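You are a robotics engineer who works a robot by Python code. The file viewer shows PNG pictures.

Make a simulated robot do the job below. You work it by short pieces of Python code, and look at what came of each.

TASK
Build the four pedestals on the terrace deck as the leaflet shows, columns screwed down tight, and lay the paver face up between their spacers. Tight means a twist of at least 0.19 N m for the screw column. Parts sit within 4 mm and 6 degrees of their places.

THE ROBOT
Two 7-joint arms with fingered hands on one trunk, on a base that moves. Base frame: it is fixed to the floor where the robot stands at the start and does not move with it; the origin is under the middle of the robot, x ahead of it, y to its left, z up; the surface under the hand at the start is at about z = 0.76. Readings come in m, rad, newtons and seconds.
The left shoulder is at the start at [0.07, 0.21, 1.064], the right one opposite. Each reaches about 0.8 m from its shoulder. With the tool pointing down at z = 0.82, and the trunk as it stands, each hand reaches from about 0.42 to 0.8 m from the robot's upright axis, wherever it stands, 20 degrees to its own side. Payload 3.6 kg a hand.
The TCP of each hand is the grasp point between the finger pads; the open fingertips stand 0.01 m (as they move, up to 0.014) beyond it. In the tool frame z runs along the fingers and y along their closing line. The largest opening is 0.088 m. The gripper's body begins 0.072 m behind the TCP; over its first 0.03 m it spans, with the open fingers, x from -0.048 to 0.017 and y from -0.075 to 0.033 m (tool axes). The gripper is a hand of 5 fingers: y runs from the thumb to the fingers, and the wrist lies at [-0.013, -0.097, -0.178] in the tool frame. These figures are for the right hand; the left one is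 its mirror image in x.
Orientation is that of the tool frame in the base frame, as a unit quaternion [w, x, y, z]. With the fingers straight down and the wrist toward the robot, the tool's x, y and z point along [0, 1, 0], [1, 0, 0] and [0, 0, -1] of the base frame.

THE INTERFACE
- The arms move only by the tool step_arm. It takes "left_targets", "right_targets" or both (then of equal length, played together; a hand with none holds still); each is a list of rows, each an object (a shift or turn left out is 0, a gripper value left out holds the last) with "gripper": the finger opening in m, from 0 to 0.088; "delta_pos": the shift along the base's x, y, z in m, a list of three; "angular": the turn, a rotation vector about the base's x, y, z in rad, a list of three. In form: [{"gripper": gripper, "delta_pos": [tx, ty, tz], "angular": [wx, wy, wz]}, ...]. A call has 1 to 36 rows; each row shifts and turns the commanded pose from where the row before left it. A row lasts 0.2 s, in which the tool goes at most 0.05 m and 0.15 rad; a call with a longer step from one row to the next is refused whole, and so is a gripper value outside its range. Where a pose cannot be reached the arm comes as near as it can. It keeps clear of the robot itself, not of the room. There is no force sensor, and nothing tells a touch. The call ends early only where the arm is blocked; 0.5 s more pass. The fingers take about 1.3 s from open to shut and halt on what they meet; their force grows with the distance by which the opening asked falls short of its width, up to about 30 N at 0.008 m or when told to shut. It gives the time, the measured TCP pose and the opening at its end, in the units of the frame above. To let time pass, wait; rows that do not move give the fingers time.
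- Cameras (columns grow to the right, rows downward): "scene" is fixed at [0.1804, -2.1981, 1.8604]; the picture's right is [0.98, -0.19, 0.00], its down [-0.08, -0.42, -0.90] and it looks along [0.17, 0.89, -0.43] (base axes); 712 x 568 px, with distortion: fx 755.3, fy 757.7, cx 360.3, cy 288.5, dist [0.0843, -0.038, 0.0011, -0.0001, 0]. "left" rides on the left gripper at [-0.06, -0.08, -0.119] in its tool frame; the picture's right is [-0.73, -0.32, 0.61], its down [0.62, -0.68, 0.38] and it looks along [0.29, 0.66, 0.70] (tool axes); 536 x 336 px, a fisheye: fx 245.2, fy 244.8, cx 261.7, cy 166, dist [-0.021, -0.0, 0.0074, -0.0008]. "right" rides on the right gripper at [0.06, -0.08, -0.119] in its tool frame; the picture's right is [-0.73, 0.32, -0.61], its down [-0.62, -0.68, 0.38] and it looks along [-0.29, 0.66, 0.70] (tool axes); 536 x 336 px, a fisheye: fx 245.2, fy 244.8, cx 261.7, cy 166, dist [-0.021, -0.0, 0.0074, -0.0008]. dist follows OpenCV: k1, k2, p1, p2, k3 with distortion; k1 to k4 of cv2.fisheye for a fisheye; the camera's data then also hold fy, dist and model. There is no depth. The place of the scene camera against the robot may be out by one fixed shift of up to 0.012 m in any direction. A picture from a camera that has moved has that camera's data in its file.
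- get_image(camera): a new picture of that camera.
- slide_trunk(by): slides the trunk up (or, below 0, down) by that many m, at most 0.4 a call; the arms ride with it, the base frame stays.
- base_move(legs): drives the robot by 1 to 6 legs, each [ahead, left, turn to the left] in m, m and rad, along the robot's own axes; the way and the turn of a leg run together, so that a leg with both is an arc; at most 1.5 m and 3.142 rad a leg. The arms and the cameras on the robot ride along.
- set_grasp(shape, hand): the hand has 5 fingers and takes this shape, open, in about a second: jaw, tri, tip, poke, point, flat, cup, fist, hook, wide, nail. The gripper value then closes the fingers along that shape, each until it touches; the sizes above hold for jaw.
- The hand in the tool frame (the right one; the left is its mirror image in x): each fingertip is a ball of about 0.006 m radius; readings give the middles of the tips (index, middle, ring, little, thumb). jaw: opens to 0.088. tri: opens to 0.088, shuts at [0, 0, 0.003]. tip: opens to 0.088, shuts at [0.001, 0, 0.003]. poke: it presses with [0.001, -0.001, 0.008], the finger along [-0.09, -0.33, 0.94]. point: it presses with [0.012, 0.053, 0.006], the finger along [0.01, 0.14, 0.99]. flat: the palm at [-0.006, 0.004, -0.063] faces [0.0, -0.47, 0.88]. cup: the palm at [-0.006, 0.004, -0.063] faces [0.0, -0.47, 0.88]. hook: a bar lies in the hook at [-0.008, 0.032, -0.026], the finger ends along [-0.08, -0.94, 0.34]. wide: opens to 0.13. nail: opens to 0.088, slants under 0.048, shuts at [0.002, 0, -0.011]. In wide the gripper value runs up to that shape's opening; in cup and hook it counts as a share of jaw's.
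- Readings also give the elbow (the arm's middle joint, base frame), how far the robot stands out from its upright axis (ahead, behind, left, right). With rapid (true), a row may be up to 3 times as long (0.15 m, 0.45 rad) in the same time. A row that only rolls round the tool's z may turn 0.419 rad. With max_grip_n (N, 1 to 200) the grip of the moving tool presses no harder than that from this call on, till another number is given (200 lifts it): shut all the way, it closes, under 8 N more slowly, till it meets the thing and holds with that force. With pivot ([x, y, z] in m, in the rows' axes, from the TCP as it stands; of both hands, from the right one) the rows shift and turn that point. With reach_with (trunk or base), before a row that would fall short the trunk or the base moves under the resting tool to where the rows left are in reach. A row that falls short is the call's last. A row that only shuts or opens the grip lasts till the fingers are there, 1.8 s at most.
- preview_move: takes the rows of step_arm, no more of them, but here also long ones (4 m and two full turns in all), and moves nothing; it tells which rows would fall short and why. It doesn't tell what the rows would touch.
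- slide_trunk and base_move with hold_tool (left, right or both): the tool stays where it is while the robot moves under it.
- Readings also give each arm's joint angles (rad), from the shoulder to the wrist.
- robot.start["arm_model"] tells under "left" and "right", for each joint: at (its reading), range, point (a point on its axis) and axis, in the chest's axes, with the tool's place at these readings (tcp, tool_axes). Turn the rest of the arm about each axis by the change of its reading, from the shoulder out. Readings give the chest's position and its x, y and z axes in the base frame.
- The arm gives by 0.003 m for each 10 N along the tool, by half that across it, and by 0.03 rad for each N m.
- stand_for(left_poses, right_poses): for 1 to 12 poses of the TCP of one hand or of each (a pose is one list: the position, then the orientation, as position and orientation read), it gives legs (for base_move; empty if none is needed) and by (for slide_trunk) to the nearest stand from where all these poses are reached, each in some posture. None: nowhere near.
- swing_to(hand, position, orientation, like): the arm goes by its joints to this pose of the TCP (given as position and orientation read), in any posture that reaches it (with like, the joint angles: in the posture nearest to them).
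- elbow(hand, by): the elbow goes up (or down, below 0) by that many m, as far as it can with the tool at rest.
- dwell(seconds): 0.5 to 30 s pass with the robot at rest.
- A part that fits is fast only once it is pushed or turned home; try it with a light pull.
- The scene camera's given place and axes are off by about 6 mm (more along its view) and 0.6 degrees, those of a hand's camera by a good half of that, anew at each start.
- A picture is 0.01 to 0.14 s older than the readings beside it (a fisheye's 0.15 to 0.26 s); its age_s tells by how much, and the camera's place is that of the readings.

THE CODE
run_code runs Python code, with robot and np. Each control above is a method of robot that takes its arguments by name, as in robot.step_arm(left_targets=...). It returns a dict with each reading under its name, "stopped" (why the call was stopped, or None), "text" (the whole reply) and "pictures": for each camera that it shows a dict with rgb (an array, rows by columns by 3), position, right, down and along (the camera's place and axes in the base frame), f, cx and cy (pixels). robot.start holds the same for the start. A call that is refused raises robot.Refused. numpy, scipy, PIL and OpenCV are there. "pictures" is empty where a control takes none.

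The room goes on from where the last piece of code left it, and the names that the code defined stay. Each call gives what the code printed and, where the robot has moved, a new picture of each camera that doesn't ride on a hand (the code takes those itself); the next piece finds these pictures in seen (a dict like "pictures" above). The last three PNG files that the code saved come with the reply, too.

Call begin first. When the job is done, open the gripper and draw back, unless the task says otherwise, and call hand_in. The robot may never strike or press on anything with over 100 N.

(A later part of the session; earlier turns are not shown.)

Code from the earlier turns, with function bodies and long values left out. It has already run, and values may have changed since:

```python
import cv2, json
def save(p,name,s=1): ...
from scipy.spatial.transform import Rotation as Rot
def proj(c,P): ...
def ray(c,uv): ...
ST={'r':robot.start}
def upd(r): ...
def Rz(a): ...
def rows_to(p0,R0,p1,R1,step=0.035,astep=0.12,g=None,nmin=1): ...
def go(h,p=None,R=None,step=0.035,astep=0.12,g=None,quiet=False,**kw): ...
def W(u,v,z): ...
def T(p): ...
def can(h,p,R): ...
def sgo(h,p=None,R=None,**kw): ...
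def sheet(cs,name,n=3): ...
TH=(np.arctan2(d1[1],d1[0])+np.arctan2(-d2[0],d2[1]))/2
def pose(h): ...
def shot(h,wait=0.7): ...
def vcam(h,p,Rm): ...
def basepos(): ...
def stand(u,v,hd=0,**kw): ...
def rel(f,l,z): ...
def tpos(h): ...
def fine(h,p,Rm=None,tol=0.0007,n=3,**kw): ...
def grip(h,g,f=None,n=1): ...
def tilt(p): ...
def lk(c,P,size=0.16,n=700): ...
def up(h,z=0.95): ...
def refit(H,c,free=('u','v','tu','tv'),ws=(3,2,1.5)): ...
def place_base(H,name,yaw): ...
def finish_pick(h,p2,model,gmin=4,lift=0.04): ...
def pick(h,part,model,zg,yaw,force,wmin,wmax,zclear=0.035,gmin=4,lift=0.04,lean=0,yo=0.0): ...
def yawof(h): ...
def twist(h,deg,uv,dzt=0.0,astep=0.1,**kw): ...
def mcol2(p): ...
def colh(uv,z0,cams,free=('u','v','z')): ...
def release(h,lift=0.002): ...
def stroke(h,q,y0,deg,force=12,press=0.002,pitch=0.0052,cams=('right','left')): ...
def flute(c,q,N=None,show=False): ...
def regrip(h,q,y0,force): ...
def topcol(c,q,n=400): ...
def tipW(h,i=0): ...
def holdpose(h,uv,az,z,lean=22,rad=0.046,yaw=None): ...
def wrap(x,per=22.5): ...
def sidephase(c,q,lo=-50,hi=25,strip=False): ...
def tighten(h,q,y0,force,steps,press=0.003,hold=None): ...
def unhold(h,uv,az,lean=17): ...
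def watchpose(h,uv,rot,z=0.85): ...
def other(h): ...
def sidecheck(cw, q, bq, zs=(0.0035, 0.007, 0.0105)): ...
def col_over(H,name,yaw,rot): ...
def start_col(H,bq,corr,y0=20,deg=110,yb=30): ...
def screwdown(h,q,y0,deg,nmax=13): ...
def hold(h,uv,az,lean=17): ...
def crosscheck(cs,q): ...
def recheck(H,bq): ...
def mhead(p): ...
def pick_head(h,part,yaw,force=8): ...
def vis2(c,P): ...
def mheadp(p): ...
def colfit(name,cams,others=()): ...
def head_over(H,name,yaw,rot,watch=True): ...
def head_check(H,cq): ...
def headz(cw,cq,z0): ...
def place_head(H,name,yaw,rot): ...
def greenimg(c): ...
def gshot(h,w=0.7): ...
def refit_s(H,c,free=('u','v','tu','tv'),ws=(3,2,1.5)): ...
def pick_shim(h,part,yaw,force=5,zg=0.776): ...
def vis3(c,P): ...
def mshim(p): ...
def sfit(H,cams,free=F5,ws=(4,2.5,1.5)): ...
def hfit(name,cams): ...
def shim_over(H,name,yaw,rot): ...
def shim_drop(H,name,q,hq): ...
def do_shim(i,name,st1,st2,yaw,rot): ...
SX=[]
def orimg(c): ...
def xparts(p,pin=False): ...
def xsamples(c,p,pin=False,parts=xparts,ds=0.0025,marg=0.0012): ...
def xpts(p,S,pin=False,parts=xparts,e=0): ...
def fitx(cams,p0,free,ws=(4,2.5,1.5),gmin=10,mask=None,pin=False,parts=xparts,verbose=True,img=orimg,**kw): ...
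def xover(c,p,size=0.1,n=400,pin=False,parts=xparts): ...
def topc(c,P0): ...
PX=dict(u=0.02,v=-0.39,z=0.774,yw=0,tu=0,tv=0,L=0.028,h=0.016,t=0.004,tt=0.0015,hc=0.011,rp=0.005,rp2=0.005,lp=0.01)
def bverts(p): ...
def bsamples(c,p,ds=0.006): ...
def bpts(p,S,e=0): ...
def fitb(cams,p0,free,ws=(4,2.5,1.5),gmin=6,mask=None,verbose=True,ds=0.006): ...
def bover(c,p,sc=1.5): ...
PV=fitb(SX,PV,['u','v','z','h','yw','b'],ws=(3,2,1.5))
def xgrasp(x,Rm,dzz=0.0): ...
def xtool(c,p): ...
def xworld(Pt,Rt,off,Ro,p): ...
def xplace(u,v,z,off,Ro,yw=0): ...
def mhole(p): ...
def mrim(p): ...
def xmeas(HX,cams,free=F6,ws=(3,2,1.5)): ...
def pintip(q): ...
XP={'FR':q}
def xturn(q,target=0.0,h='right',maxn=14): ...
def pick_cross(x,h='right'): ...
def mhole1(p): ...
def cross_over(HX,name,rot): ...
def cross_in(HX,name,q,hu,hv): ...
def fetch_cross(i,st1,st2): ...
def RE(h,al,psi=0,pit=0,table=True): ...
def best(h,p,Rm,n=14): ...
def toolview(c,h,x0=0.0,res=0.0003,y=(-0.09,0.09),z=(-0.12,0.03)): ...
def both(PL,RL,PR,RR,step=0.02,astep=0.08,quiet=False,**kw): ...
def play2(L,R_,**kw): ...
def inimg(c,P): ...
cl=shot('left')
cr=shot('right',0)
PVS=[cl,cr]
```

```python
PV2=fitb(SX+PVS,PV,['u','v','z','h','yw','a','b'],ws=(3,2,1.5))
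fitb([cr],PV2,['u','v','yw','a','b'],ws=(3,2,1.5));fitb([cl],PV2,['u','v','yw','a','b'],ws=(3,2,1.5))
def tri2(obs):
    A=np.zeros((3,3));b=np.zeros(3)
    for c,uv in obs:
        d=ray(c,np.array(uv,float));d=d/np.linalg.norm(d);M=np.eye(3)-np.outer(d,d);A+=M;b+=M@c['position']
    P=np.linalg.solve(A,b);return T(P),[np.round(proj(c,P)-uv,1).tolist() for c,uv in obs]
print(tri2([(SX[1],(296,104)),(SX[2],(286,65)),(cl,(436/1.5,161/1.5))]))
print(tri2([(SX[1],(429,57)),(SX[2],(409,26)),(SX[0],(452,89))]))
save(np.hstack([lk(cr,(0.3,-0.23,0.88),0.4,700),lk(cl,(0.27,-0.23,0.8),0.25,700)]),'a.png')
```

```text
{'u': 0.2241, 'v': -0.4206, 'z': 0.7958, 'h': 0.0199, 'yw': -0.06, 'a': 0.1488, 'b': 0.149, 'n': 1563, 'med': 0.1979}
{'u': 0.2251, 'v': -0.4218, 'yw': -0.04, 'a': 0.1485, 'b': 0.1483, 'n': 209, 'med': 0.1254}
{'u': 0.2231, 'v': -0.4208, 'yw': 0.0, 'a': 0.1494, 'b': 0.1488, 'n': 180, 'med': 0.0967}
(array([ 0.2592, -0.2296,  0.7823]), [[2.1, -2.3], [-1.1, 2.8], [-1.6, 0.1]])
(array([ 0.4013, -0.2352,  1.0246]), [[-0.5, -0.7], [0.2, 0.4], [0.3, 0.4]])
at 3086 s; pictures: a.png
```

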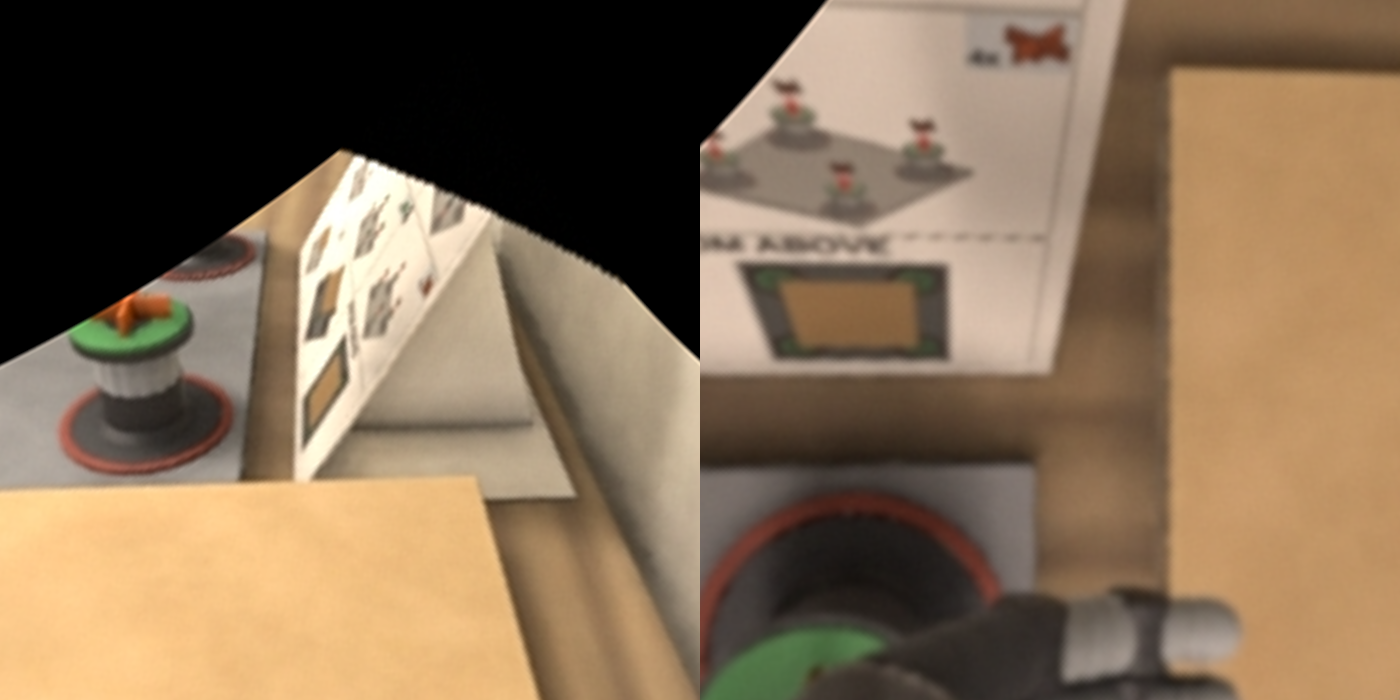

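```python
PV=dict(PV2,a=0.149,b=0.149,h=0.02,yw=0,z=0.7958,u=0.2242,v=-0.4207)
AL=53
P,Rm=watchpose('right',(0.18,-0.20),-38,0.97);print(T(P),can('right',P,Rm))
if sgo('right',P,Rm,step=0.025):
    P,Rm=watchpose('right',(0.18,-0.20),-38,0.90);sgo('right',P,Rm,step=0.02)
    grip('left',0.046,20)
    sgo('left',W(0.238,-0.285,0.97),RE('left',AL),step=0.015)
    sgo('left',W(0.238,-0.285,0.88),RE('left',AL),step=0.012)
    c=shot('right');cl=shot('left',0)
    save(np.hstack([lk(c,(0.2,-0.21,0.88),0.3,800),lk(cl,(0.25,-0.24,0.79),0.2,800)]),'a.png')
```

```text
[ 0.1401 -0.3858  0.97  ] (True, 'every row is in reach')
right at [ 0.7471 -0.3188  0.9711] err mm [-2.9  5.7 -1.1] deg [-0.4 -2.6  1.6] grip 0.03 t 3090.1
NOT MOVED: right hand would fall short: row 1 (row 1: joint 3, 6 at its end (1 is at the shoulder); short by 0.058 m and 0.07 rad; another posture of the arm reaches the last pose; with reach_with the robot looks for a place from which the rows are in reach)
grip 0.0443 [[-0.0055, 0.0281, 0.0034], [0.0096, 0.029, 0.0045], [0.0229, 0.029, -0.0004], [0.0363, 0.031, -0.0101], [0.0, -0.0287, 0.0027]]
left at [ 0.8064 -0.1873  0.9707] err mm [ 1.  -0.3 -0.7] deg [0.  0.1 0.1] grip 0.0444 t 3092.6
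left at [ 0.8102 -0.1875  0.8785] err mm [-2.8 -0.1  1.5] deg [0.1 0.1 0.2] grip 0.0444 t 3094.7
at 3095 s; pictures: scene, a.png
```

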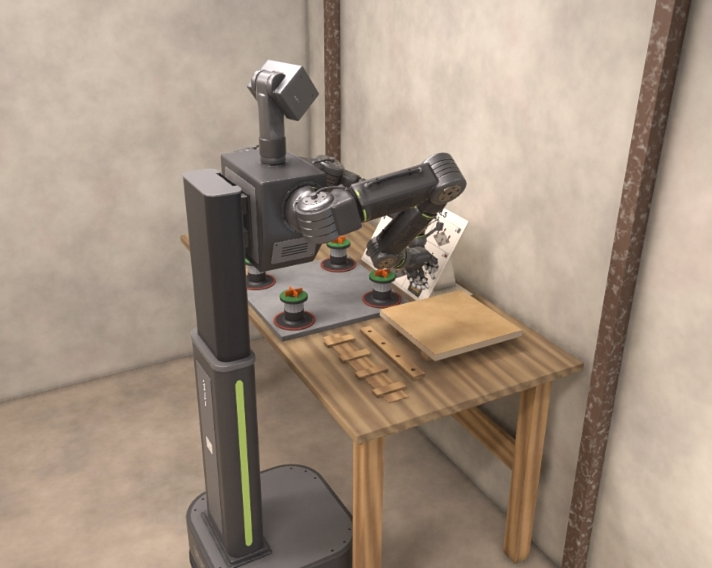

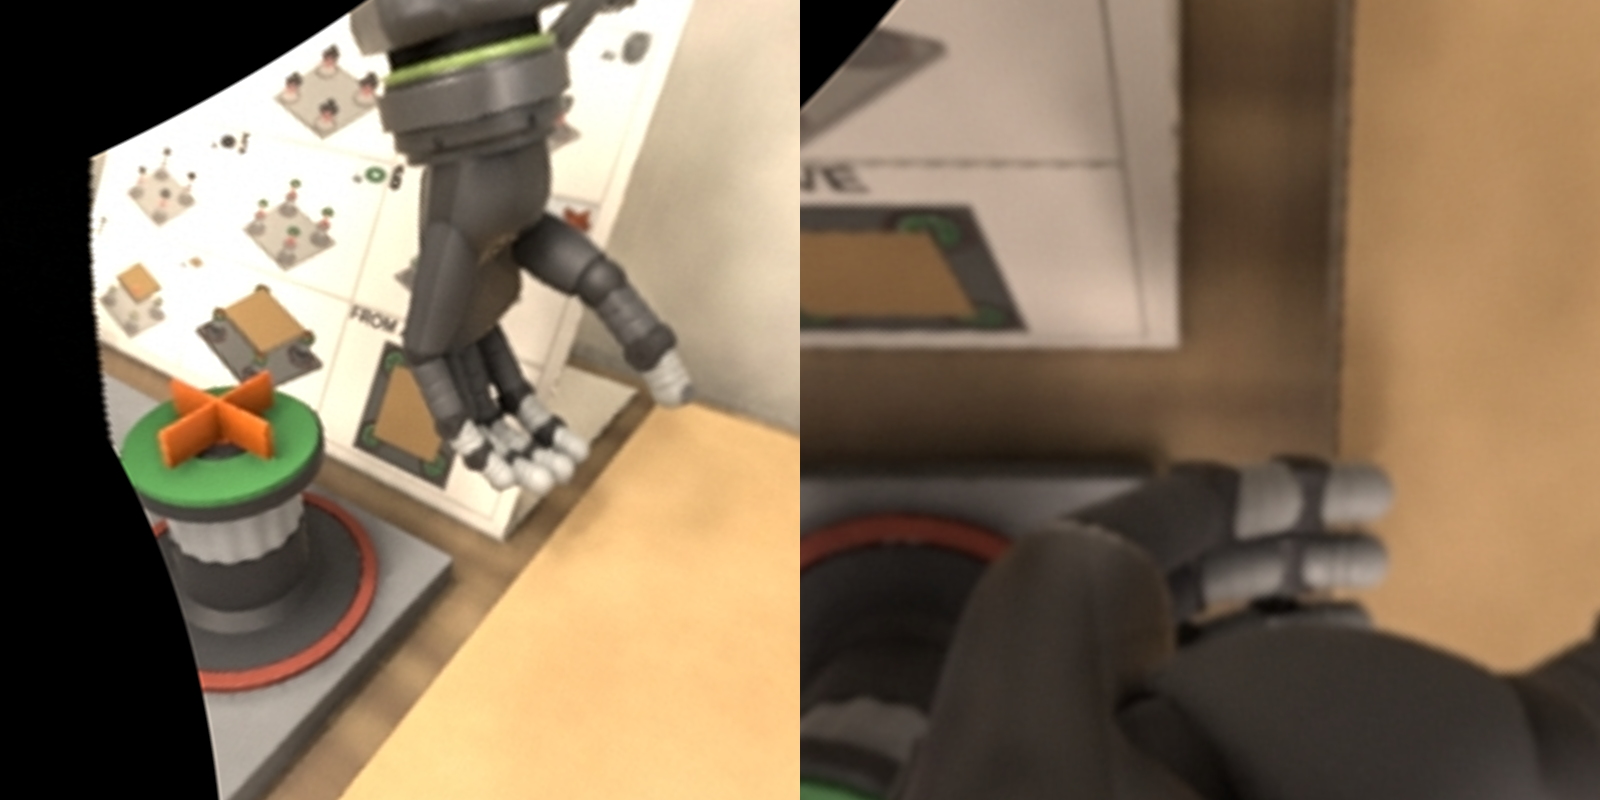

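```python
RL=RE('left',AL);RR=RE('right',AL)
go('left',W(0.238,-0.275,0.855),RL,step=0.005);fine('left',W(0.238,-0.275,0.855),RL,n=2)
go('left',W(0.238,-0.275,0.825),RL,step=0.004)
c=shot('right');cl=shot('left',0);print([tipW('left',i) for i in range(5)])
save(np.hstack([lk(c,(0.2,-0.21,0.85),0.26,800),lk(cl,(0.25,-0.25,0.79),0.14,800)]),'a.png')
```

```text
left at [ 0.8021 -0.178   0.8553] err mm [ 2.3 -0.  -0.3] deg [-0.  -0.3  0. ] grip 0.0444 t 3097.0
fine left [ 0.237  -0.2756  0.8547] [0.7 0.9 0.3] [0.14 0.03 0.05]
left at [ 0.8054 -0.1783  0.8265] err mm [-1.   0.2 -1.5] deg [-0.3  0.   0.1] grip 0.0444 t 3101.6
[array([ 0.2446, -0.2612,  0.8021]), array([ 0.2295, -0.2615,  0.8007]), array([ 0.2162, -0.2576,  0.8036]), array([ 0.2028, -0.2486,  0.8079]), array([ 0.2388, -0.295 ,  0.8478])]
at 3102 s; pictures: scene, a.png
```

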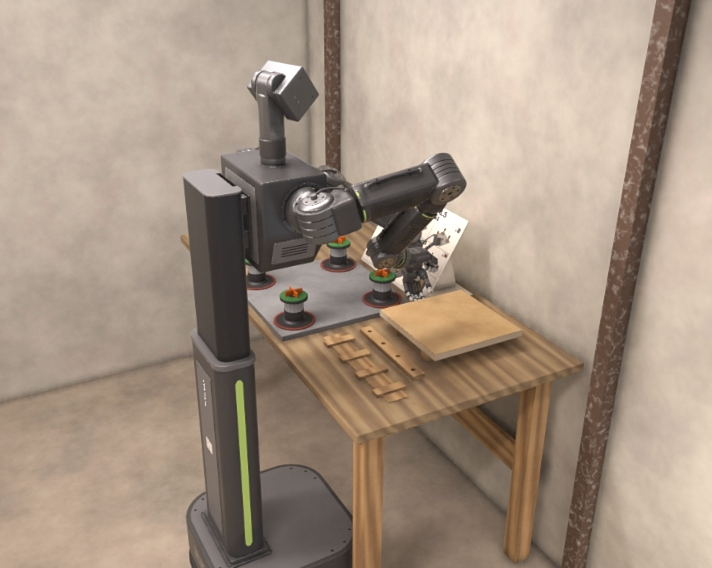

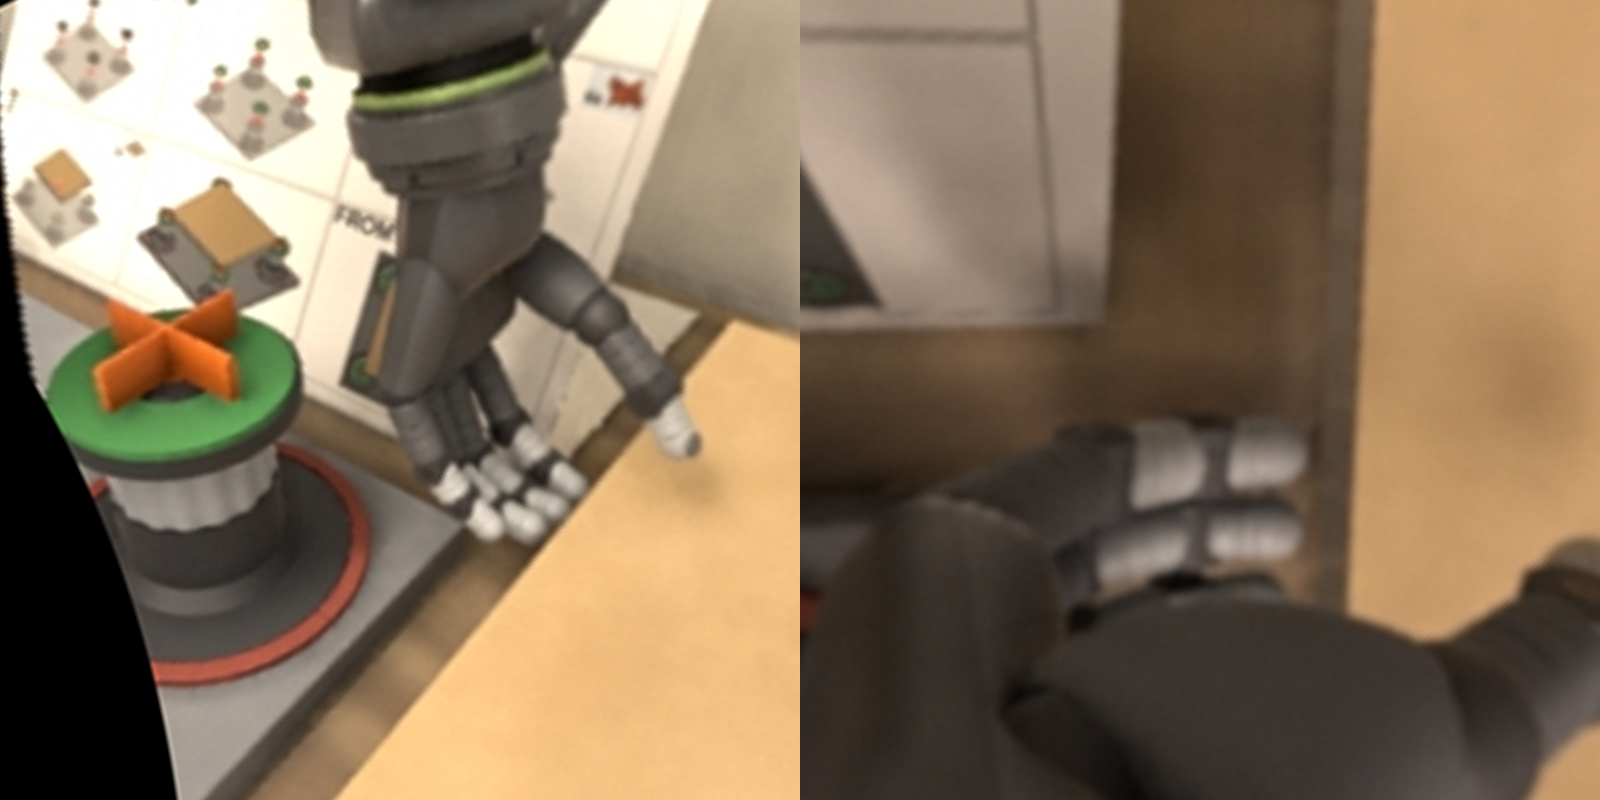

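```python
go('left',W(0.238,-0.276,0.812),RL,step=0.003);go('left',W(0.238,-0.285,0.808),RL,step=0.003);go('left',W(0.238,-0.298,0.8068),RL,step=0.003);fine('left',W(0.238,-0.298,0.8068),RL,n=2)
c=shot('right');cl=shot('left',0);print([tipW('left',i) for i in range(5)])
save(np.hstack([lk(c,(0.2,-0.23,0.84),0.26,800),lk(cl,(0.25,-0.27,0.80),0.14,800)]),'a.png')
print(ST['r']['right_joint angles'],can('right',W(0.238,-0.57,0.97),RR))
```

```text
left at [ 0.8047 -0.1791  0.8126] err mm [ 0.   0.1 -0.6] deg [ 0.3 -0.1  0.1] grip 0.0444 t 3103.7
left at [ 0.8073 -0.1884  0.8071] err mm [0.1 0.8 0.9] deg [-0.2 -0.1 -0.3] grip 0.0444 t 3105.0
left at [ 0.8117 -0.1986  0.8065] err mm [-0.5 -1.4  0.3] deg [-0.3 -0.1  0.1] grip 0.0444 t 3106.3
fine left [ 0.2378 -0.2981  0.8074] [ 0.1  0.2 -0.6] [-0.16 -0.12  0.16]
[array([ 0.2433, -0.2839,  0.7829]), array([ 0.2282, -0.2842,  0.7816]), array([ 0.215 , -0.2803,  0.7845]), array([ 0.2016, -0.2713,  0.7888]), array([ 0.2378, -0.3177,  0.8286])]
[1.848, 0.18, -2.562, 2.206, 0.113, -1.414, 2.538] (True, 'every row is in reach')
at 3108 s; pictures: scene, a.png
```

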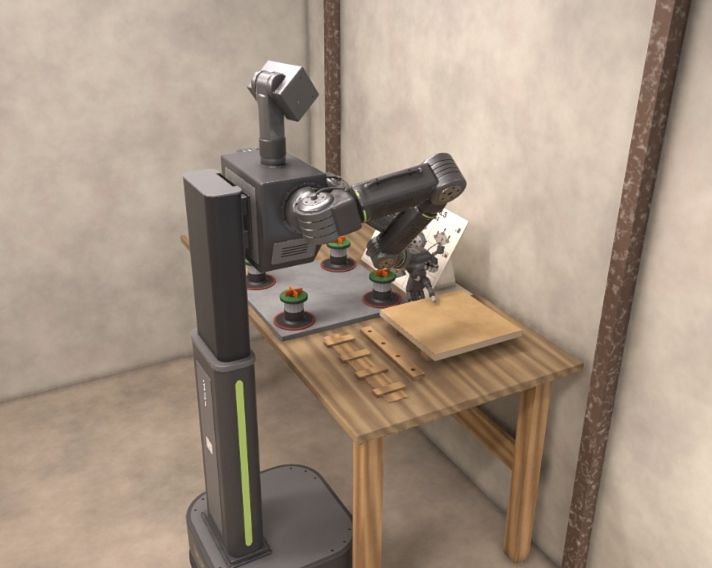

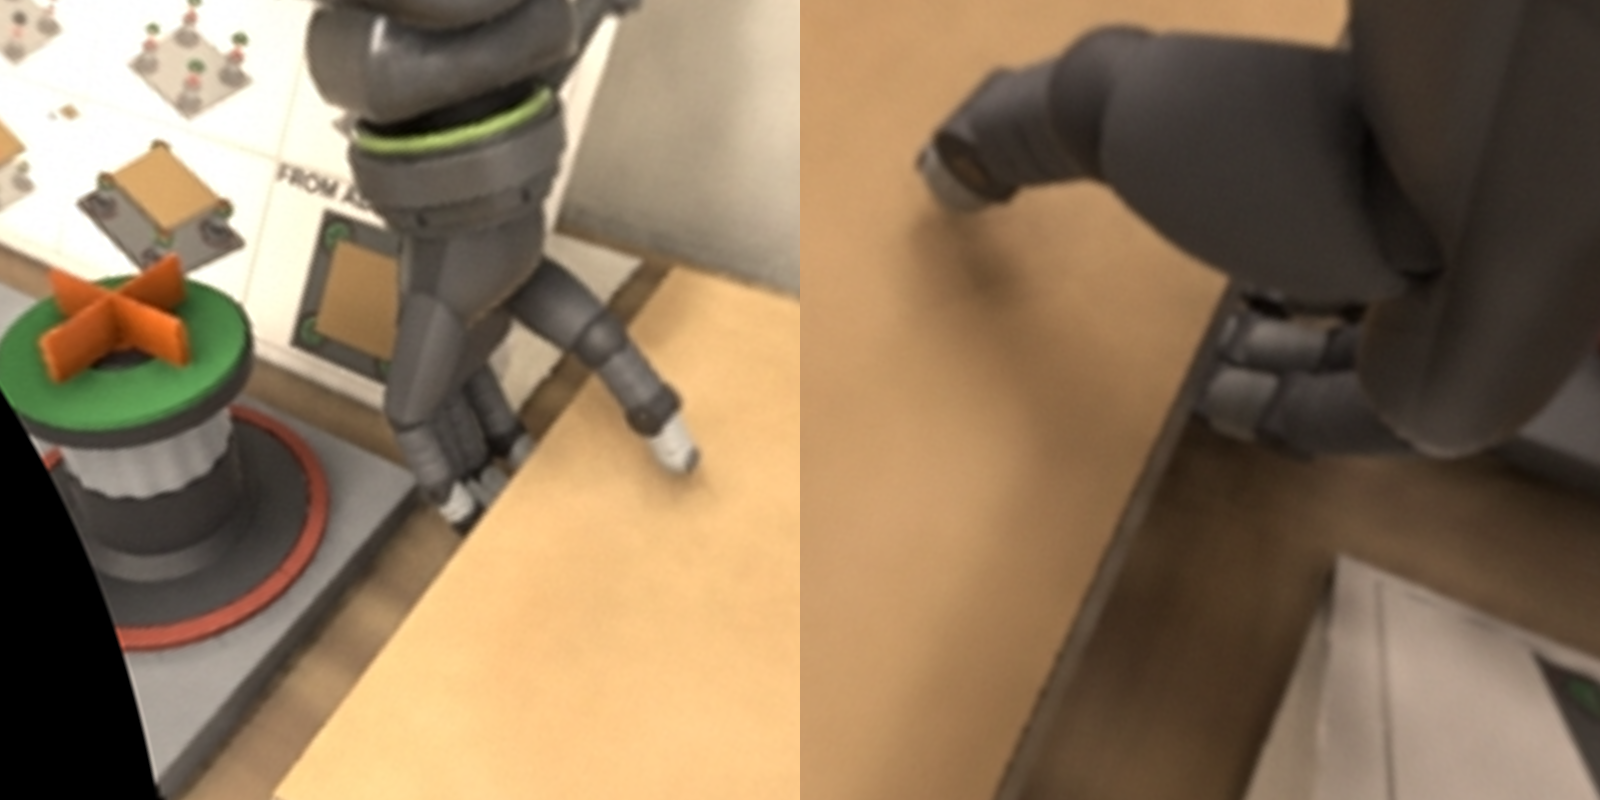

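```python
sgo('right',W(0.238,-0.57,0.97),RR,step=0.02,astep=0.1)
grip('right',0.046,20)
print(ST['r']['right_joint angles'],T(ST['r']['right_elbow']),ST['r']['left_joint angles'],T(ST['r']['left_elbow']),tpos('left'))
VC=PV['v']
def mir(v):return 2*VC-v
sgo('right',W(0.238,mir(-0.273),0.86),RR,step=0.012)
print(ST['r']['right_joint angles'],T(ST['r']['right_elbow']))
cr=shot('right');cl=shot('left',0);save(np.hstack([bover(x,PV) for x in(cl,cr)]),'a.png')
```

```text
right at [ 0.8908 -0.4612  0.9694] err mm [1.8 1.7 0.6] deg [-0.2 -0.1  0.4] grip 0.03 t 3113.2
grip 0.0454 [[0.0042, 0.0293, 0.0035], [-0.0088, 0.0299, 0.0028], [-0.0232, 0.0286, -0.0001], [-0.0353, 0.0309, -0.0096], [0.0, -0.03, 0.0015]]
[1.576, 0.824, -1.93, 1.356, 1.925, -1.089, 1.993] [-0.0299 -0.7695  1.2533] [1.175, 0.286, -1.824, 0.899, 1.752, -0.899, 2.091] [ 0.0085 -0.0802  1.1372] [ 0.2375 -0.2988  0.8055]
right at [ 0.8919 -0.4574  0.8592] err mm [ 0.3 -0.6  0.8] deg [ 0.2 -0.1  0.2] grip 0.0454 t 3117.1
[1.337, 0.688, -1.932, 1.115, 1.941, -0.935, 1.855] [-0.014  -0.7362  1.1938]
at 3118 s; pictures: scene, a.png
```

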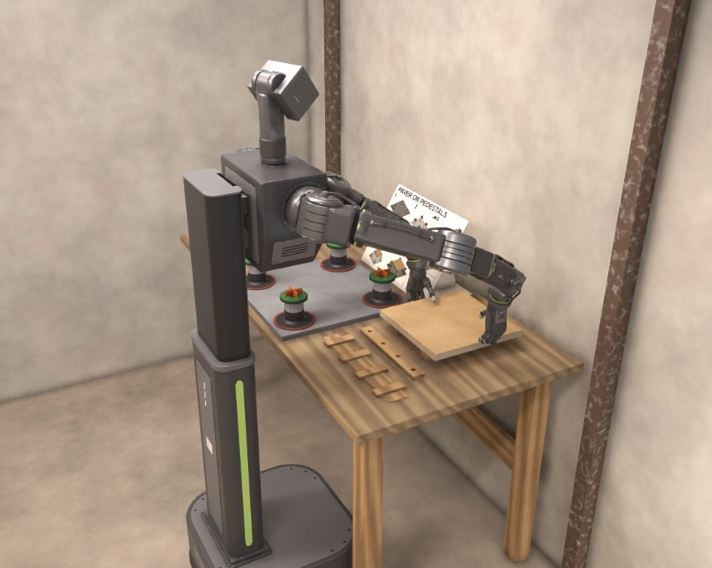

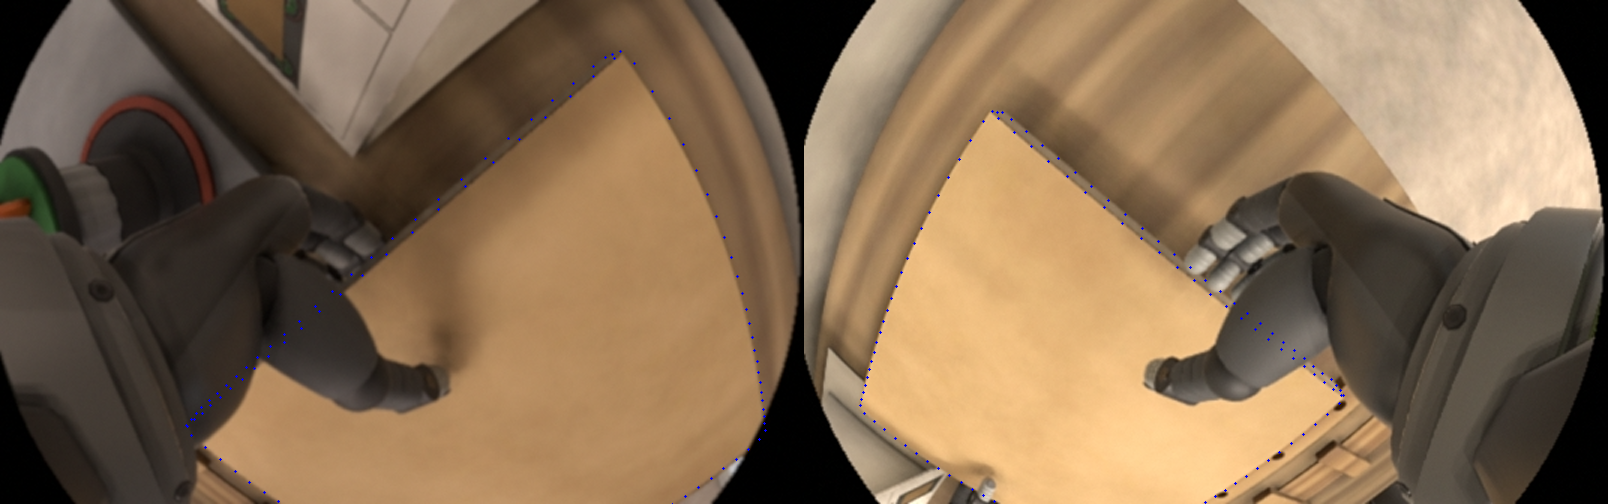

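```python
go('right',W(0.238,mir(-0.273),0.812),RR,step=0.004);go('right',W(0.238,mir(-0.285),0.807),RR,step=0.003);go('right',W(0.238,mir(-0.301),0.8062),RR,step=0.003);fine('right',W(0.238,mir(-0.301),0.8062),RR,n=2)
fine('left',W(0.238,-0.301,0.8062),RL,n=2)
def pvfit(p,cams,free=('u','v','z','yw','tu','tv'),ws=(4,2.5,1.5)): return fitb(cams,p,list(free),ws=ws,mask=pvmask)
# mask of the hands with the jaw at the holding width
def pvmask(c,P): return vis2(c,P)
cr=shot('right');cl=shot('left',0);p0=pvfit(PV,[cl,cr])
def st2():
    r=ST['r']
    for h in('left','right'):print(h,tpos(h),'w',r[h+'_grip_width'],'tips y',[t[1] for t in r[h+'_fingertips']],'z',[round(float(tipW(h,i)[2]),4) for i in range(5)],'dR',np.round(np.degrees(Rz(-TH)@Rot.from_matrix(pose(h)[1]@RE(h,AL).T).as_rotvec()),1))
st2()
upd(robot.step_arm(left_targets=[dict(gripper=0.0)],right_targets=[dict(gripper=0.0)],max_grip_n=15))
cr=shot('right',1.0);cl=shot('left',0);st2();p1=pvfit(p0,[cl,cr])
save(np.hstack([bover(x,p1) for x in(cl,cr)]),'a.png')
```

```text
right at [ 0.8928 -0.4588  0.8127] err mm [-0.7  0.7 -0.7] deg [ 0.2 -0.3 -0.3] grip 0.0454 t 3120.8
right at [ 0.8886 -0.4469  0.8069] err mm [0.  0.4 0.1] deg [-0.2  0.2 -0.3] grip 0.0454 t 3122.2
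right at [ 0.8839 -0.4307  0.8068] err mm [-0.2 -0.6 -0.6] deg [-0.2  0.2  0.2] grip 0.0454 t 3123.8
fine right [ 0.2393 -0.5408  0.8068] [-1.4  0.  -0.6] [ 0.27 -0.01  0.16]
fine left [ 0.2375 -0.3     0.8056] [ 0.8 -0.8  0.6] [-0.21  0.16  0.2 ]
{'u': 0.2218, 'v': -0.421, 'z': 0.7964, 'yw': 0.06, 'tu': -0.78, 'tv': 0.51, 'n': 194, 'med': 0.3444}
left [ 0.2375 -0.3     0.8056] w 0.0444 tips y [0.0281, 0.029, 0.029, 0.031, -0.0287] z [0.7811, 0.7797, 0.7826, 0.7868, 0.8269] dR [ 0.1 -0.3 -0.1]
right [ 0.2393 -0.5402  0.8068] w 0.0461 tips y [0.0293, 0.0299, 0.0286, 0.032, -0.03] z [0.7813, 0.7813, 0.7841, 0.7877, 0.8298] dR [-0.2  0.1 -0.1]
left [ 0.2372 -0.2999  0.8044] w 0.0248 tips y [0.0186, 0.0155, 0.018, 0.0274, -0.019] z [0.7876, 0.7904, 0.7894, 0.7884, 0.8185] dR [-0.5 -0.5 -0.2]
right [ 0.2386 -0.5408  0.8056] w 0.0251 tips y [0.0211, 0.0151, 0.0183, 0.0296, -0.0191] z [0.7867, 0.7918, 0.7911, 0.7879, 0.8195] dR [ 0.5 -0.1 -0. ]
{'u': 0.2222, 'v': -0.4208, 'z': 0.7955, 'yw': -0.09, 'tu': -0.4, 'tv': 0.34, 'n': 202, 'med': 0.2163}
at 3132 s; pictures: scene, a.png
```

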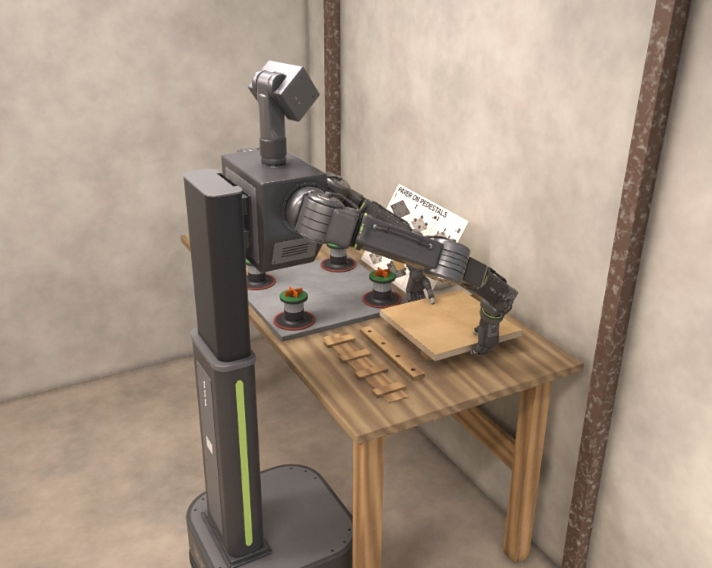

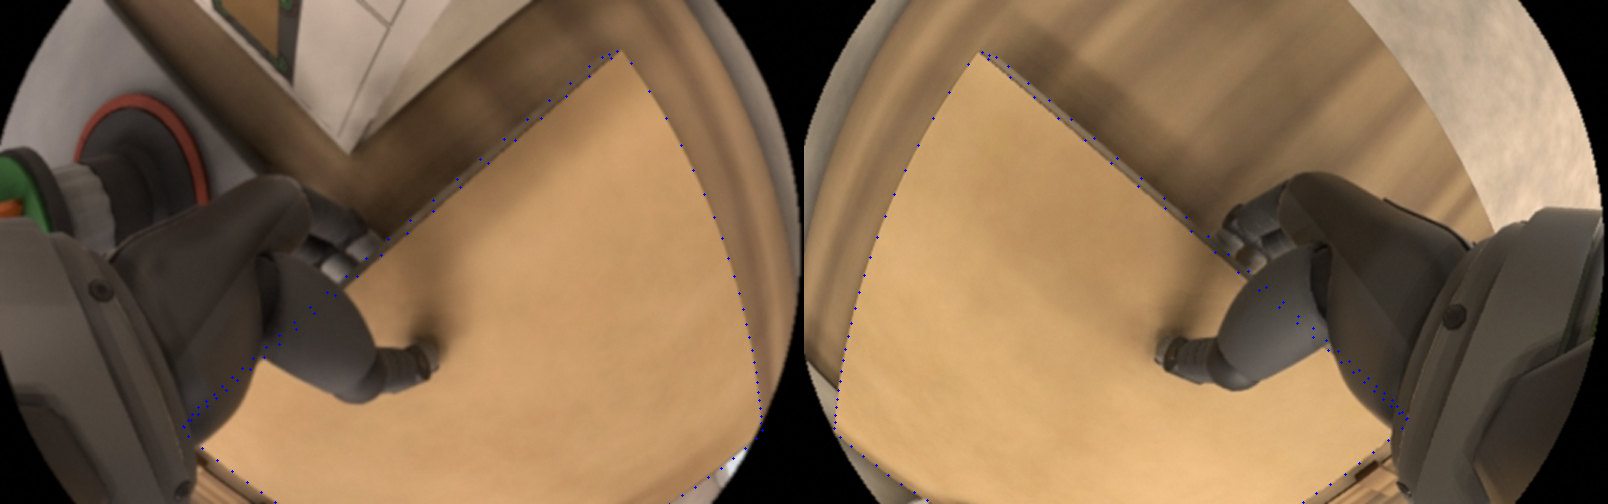

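```python
def mv2(du=0,dv=0,dz_=0,n=1,**kw):
    row=dict(delta_pos=(Rz(TH)@[du/n,dv/n,dz_/n]).tolist());return play2([row]*n,[row]*n,**kw)
p=p1
for i in range(4):
    mv2(dz_=0.003);cr=shot('right',0.8);cl=shot('left',0);st2();p=pvfit(dict(p,z=p['z']+0.0015),[cl,cr])
save(np.hstack([bover(x,p) for x in(cl,cr)]),'a.png')
```

```text
left [ 0.2377 -0.3005  0.8046] w 0.0249 tips y [0.0201, 0.0155, 0.018, 0.0274, -0.018] z [0.7868, 0.7907, 0.7897, 0.7887, 0.8182] dR [-0.5 -0.4 -0.2]
right [ 0.2381 -0.5405  0.8057] w 0.0255 tips y [0.0209, 0.0151, 0.0183, 0.0309, -0.0181] z [0.7877, 0.7917, 0.7905, 0.7867, 0.819] dR [ 0.7 -0.  -0. ]
{'u': 0.2224, 'v': -0.4211, 'z': 0.7952, 'yw': -0.13, 'tu': -0.28, 'tv': 0.29, 'n': 204, 'med': 0.1668}
left [ 0.2404 -0.3017  0.807 ] w 0.0249 tips y [0.0227, 0.0165, 0.0193, 0.0302, -0.0155] z [0.7869, 0.7913, 0.7911, 0.7891, 0.818] dR [-0.9 -0.4 -0.2]
right [ 0.2396 -0.5407  0.8071] w 0.0246 tips y [0.0227, 0.0168, 0.0199, 0.0303, -0.0162] z [0.7868, 0.791, 0.7909, 0.7883, 0.8192] dR [ 1.  -0.2 -0.1]
{'u': 0.2243, 'v': -0.4217, 'z': 0.7958, 'yw': -0.58, 'tu': -0.3, 'tv': 0.39, 'n': 210, 'med': 0.1998}
left [ 0.2399 -0.3012  0.8086] w 0.0249 tips y [0.0227, 0.0165, 0.0208, 0.0302, -0.0155] z [0.7885, 0.7929, 0.7917, 0.7906, 0.8201] dR [-0.9 -0.4 -0.3]
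right [ 0.2384 -0.5404  0.8096] w 0.0251 tips y [0.0227, 0.0172, 0.0217, 0.0308, -0.0149] z [0.7893, 0.7938, 0.7914, 0.7908, 0.8208] dR [ 1.2 -0.2 -0.1]
{'u': 0.2234, 'v': -0.4216, 'z': 0.7972, 'yw': -0.79, 'tu': -0.85, 'tv': 0.5, 'n': 206, 'med': 0.2619}
left [ 0.2403 -0.3012  0.816 ] w 0.0249 tips y [0.0227, 0.0165, 0.0208, 0.0302, -0.0155] z [0.7958, 0.8003, 0.799, 0.7979, 0.8275] dR [-1.  -0.5 -0.1]
right [ 0.2384 -0.5407  0.8172] w 0.0251 tips y [0.0227, 0.0179, 0.0217, 0.0308, -0.0145] z [0.7968, 0.7996, 0.7988, 0.7982, 0.8286] dR [ 1.3 -0.3 -0.2]
{'u': 0.225, 'v': -0.4215, 'z': 0.8035, 'yw': -0.63, 'tu': -0.83, 'tv': 0.08, 'n': 213, 'med': 0.2001}
at 3139 s; pictures: scene, a.png
```

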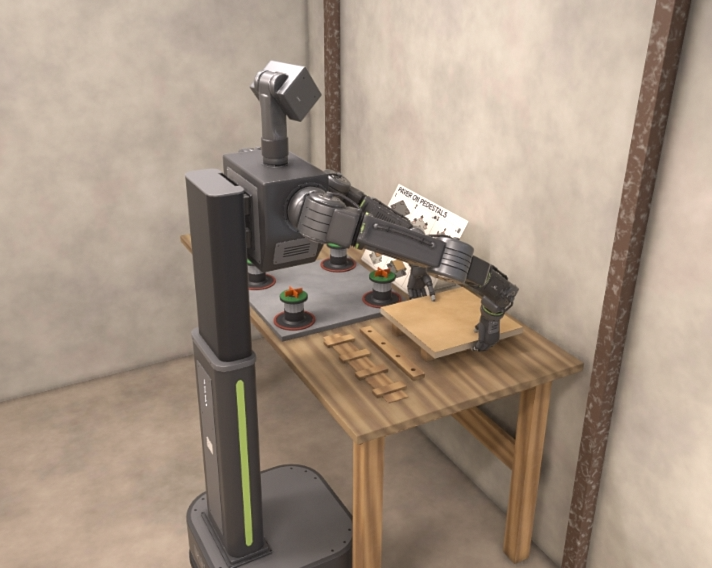

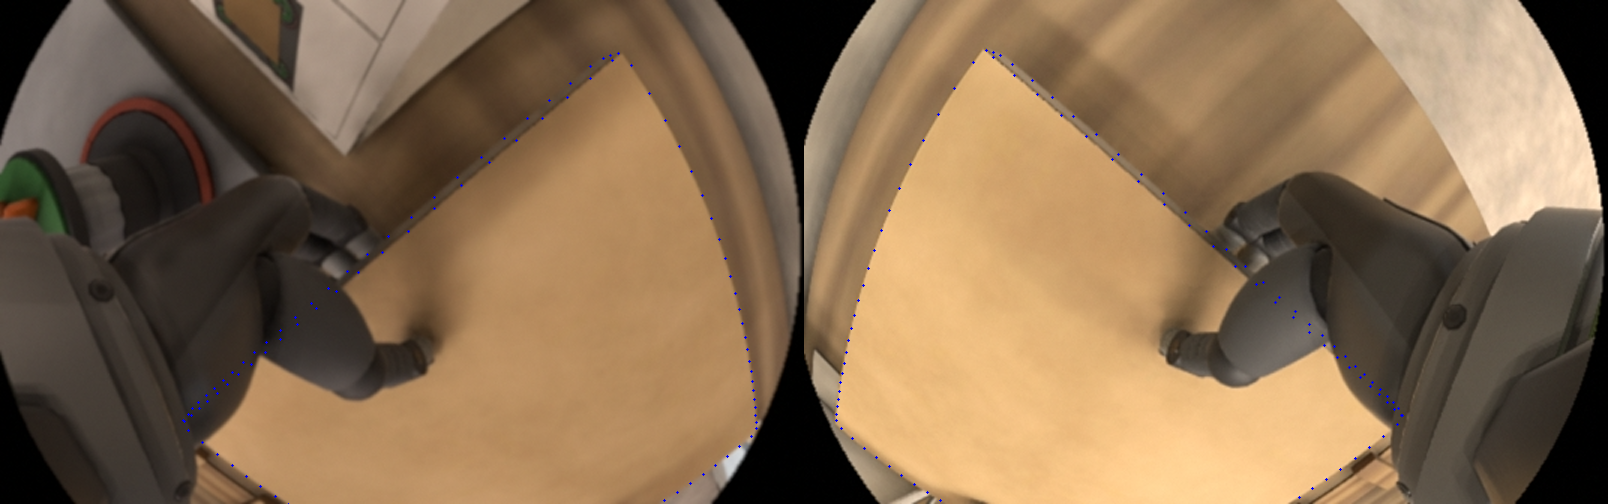

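```python
cr=shot('right',5);cl=shot('left',0);st2();p=pvfit(p,[cl,cr])
def pvrel(p):
    m=(tpos('left')+tpos('right'))/2;return np.array([p['u'],p['v'],p['z']])-m
rel0=pvrel(p);print(rel0)
def pvnow(p):
    m=(tpos('left')+tpos('right'))/2+rel0;return dict(p,u=m[0],v=m[1],z=m[2])
if abs(p['tu'])*573<2:
    mv2(dz_=0.03,n=8);cr=shot('right',0.8);cl=shot('left',0);st2();p=pvfit(pvnow(p),[cl,cr])
    if abs(p['tu'])*573<2.5:
        mv2(dz_=0.09,n=15);cr=shot('right',0.8);cl=shot('left',0);st2();p=pvfit(pvnow(p),[cl,cr]);print(pvrel(p))
save(np.hstack([bover(x,p) for x in(cl,cr)]),'a.png')
```

```text
left [ 0.2409 -0.3014  0.8157] w 0.0254 tips y [0.0227, 0.0165, 0.0208, 0.0302, -0.0155] z [0.7956, 0.8001, 0.799, 0.7982, 0.827] dR [-0.2 -0.1 -0.2]
right [ 0.238  -0.5419  0.8166] w 0.0253 tips y [0.0238, 0.0179, 0.0217, 0.0308, -0.0145] z [0.7952, 0.7993, 0.7987, 0.7986, 0.8278] dR [-0.   0.2 -0. ]
{'u': 0.2244, 'v': -0.4216, 'z': 0.8035, 'yw': -0.98, 'tu': -0.25, 'tv': 0.17, 'n': 199, 'med': 0.2147}
[-0.015   0.     -0.0126]
left [ 0.2379 -0.3003  0.8471] w 0.0254 tips y [0.0228, 0.0165, 0.0208, 0.0302, -0.0155] z [0.8267, 0.8316, 0.8305, 0.8297, 0.8585] dR [-0.2 -0.1 -0.2]
right [ 0.2373 -0.5404  0.8478] w 0.0255 tips y [0.0238, 0.0179, 0.0217, 0.0308, -0.0145] z [0.8265, 0.8305, 0.8299, 0.8298, 0.859] dR [-0.1  0.2  0.1]
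{'u': 0.2213, 'v': -0.421, 'z': 0.8353, 'yw': -0.52, 'tu': -0.79, 'tv': 0.18, 'n': 187, 'med': 0.1585}
left [ 0.2377 -0.3003  0.9395] w 0.0255 tips y [0.0228, 0.0165, 0.0208, 0.0316, -0.0155] z [0.9191, 0.924, 0.923, 0.921, 0.9509] dR [-0.2  0.1 -0.2]
right [ 0.239  -0.5403  0.9402] w 0.0257 tips y [0.0242, 0.0179, 0.022, 0.0308, -0.0145] z [0.919, 0.923, 0.9225, 0.9223, 0.9515] dR [-0.1  0.2  0.1]
{'u': 0.2246, 'v': -0.4205, 'z': 0.9274, 'yw': -0.32, 'tu': -0.01, 'tv': -0.1, 'n': 169, 'med': 0.225}
[-0.0137 -0.0002 -0.0125]
at 3153 s; pictures: scene, a.png
```

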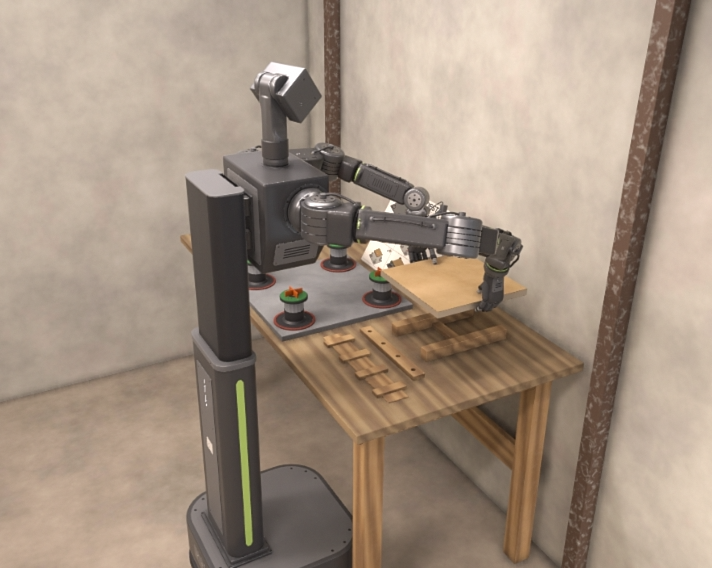

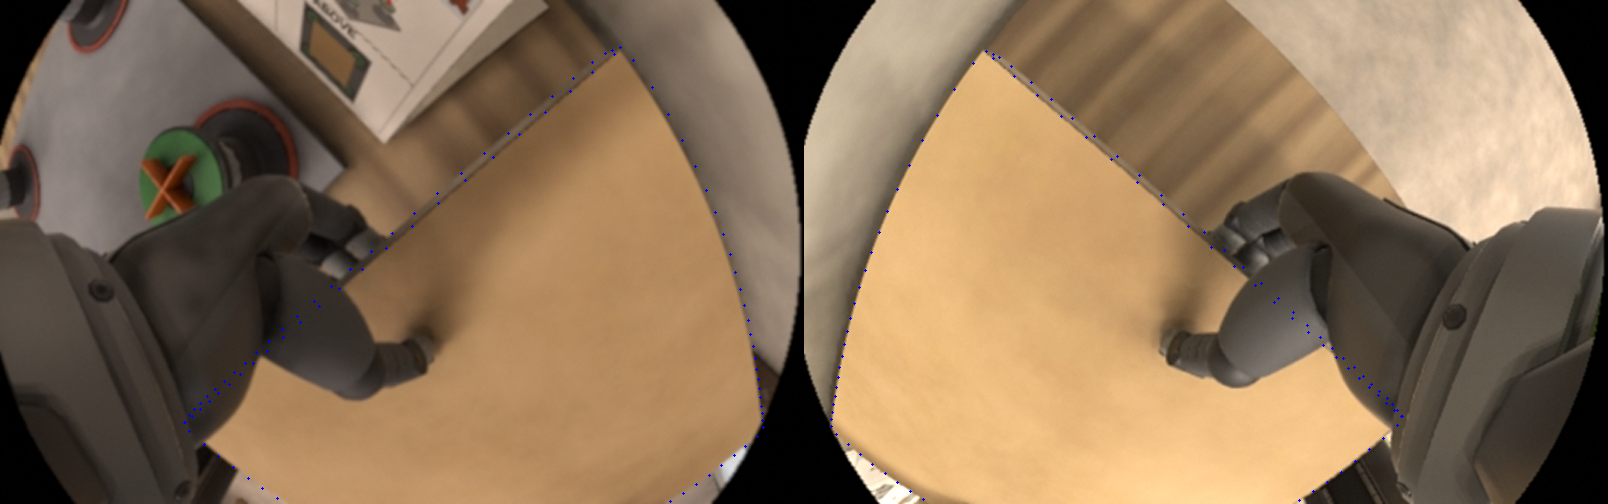

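```python
b=basepos();print(b)
stand(b[0]-0.05,b[1],hd=float(b[2]));cr=shot('right',0.8);cl=shot('left',0);st2();p=pvfit(pvnow(p),[cl,cr]);print(pvrel(p))
if abs(p['tu'])*573<2 and np.abs(pvrel(p)-rel0).max()<0.004:
    b=basepos();stand(b[0]-p['u'],b[1],hd=float(b[2]));cr=shot('right',0.8);cl=shot('left',0);st2();p=pvfit(pvnow(p),[cl,cr]);print(pvrel(p))
save(np.hstack([bover(x,p) for x in(cl,cr)]),'a.png')
```

```text
[-0.3357 -0.3546  0.5834]
base [-0.39  -0.355  0.412]
left [ 0.1855 -0.3008  0.938 ] w 0.0255 tips y [0.0228, 0.0165, 0.0212, 0.0316, -0.0155] z [0.9175, 0.9225, 0.9208, 0.9194, 0.9493] dR [-0.2  0.1 -0.1]
right [ 0.1875 -0.5409  0.938 ] w 0.0258 tips y [0.0242, 0.0179, 0.022, 0.0308, -0.0145] z [0.9169, 0.9208, 0.9203, 0.9202, 0.9493] dR [-0.2  0.3  0.2]
{'u': 0.1718, 'v': -0.4215, 'z': 0.9252, 'yw': 0.11, 'tu': -0.36, 'tv': 0.0, 'n': 191, 'med': 0.2378}
[-0.0147 -0.0007 -0.0128]
base [-0.555 -0.355  0.24 ]
left [ 0.0173 -0.3038  0.9381] w 0.0255 tips y [0.0235, 0.0171, 0.021, 0.0316, -0.0155] z [0.9175, 0.9224, 0.9216, 0.9196, 0.9494] dR [-0.2  0.1 -0.3]
right [ 0.018  -0.5441  0.9386] w 0.0258 tips y [0.0242, 0.0179, 0.022, 0.0308, -0.0145] z [0.9174, 0.9213, 0.9208, 0.9207, 0.9498] dR [-0.2  0.2 -0.1]
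{'u': 0.0017, 'v': -0.4245, 'z': 0.9258, 'yw': -0.39, 'tu': -1.15, 'tv': 0.26, 'n': 189, 'med': 0.2657}
[-0.0159 -0.0006 -0.0126]
at 3159 s; pictures: scene, a.png
```

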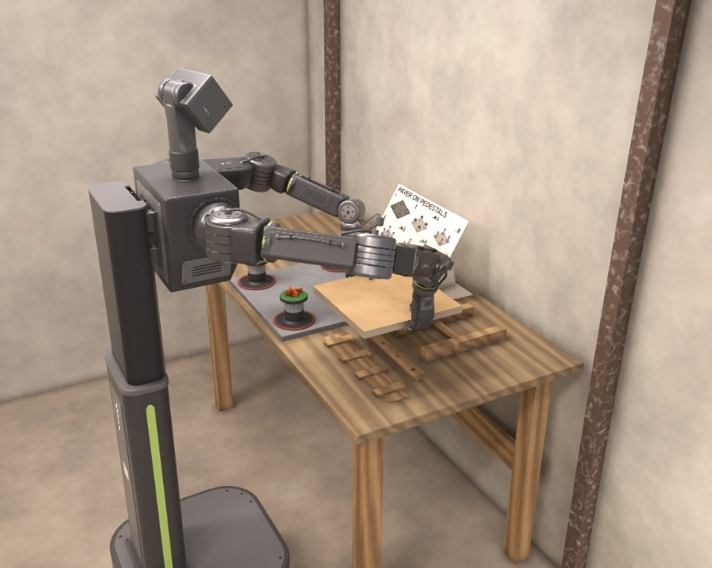

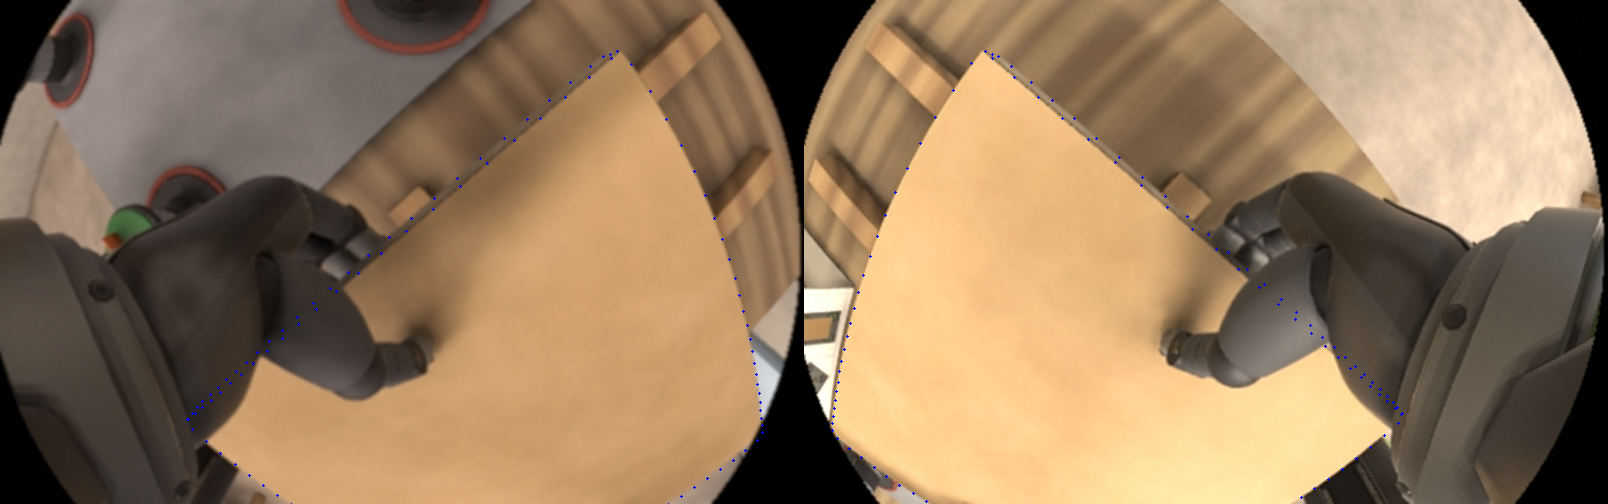

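```python
b=basepos();stand(b[0],b[1]+0.1,hd=float(b[2]));cr=shot('right',0.8);cl=shot('left',0);p=pvfit(pvnow(p),[cl,cr]);print(pvrel(p))
if abs(p['tu'])*573<2.5 and np.abs(pvrel(p)-rel0).max()<0.004:
    b=basepos();stand(b[0]-p['u'],b[1]-p['v'],hd=float(b[2]));cr=shot('right',0.8);cl=shot('left',0);st2();p=pvfit(pvnow(p),[cl,cr]);print(pvrel(p))
save(np.hstack([bover(x,p) for x in(cl,cr)]),'a.png')
```

```text
base [-0.555 -0.254  0.354]
{'u': 0.0005, 'v': -0.325, 'z': 0.9258, 'yw': -0.17, 'tu': -1.1, 'tv': 0.23, 'n': 193, 'med': 0.338}
[-0.0154 -0.0008 -0.0123]
base [-0.558  0.078  0.984]
left [0.014  0.1337 0.9383] w 0.0252 tips y [0.0235, 0.0171, 0.0232, 0.0316, -0.0155] z [0.9177, 0.9227, 0.9196, 0.9199, 0.9496] dR [-0.1  0.2 -0.1]
right [ 0.0157 -0.1069  0.9387] w 0.0258 tips y [0.0242, 0.0179, 0.022, 0.0308, -0.0141] z [0.9176, 0.9215, 0.921, 0.9209, 0.9495] dR [-0.2  0.2  0.3]
{'u': 0.0002, 'v': 0.0134, 'z': 0.9257, 'yw': -0.14, 'tu': -0.56, 'tv': -0.09, 'n': 204, 'med': 0.2342}
[-0.0147 -0.     -0.0128]
at 3164 s; pictures: scene, a.png
```

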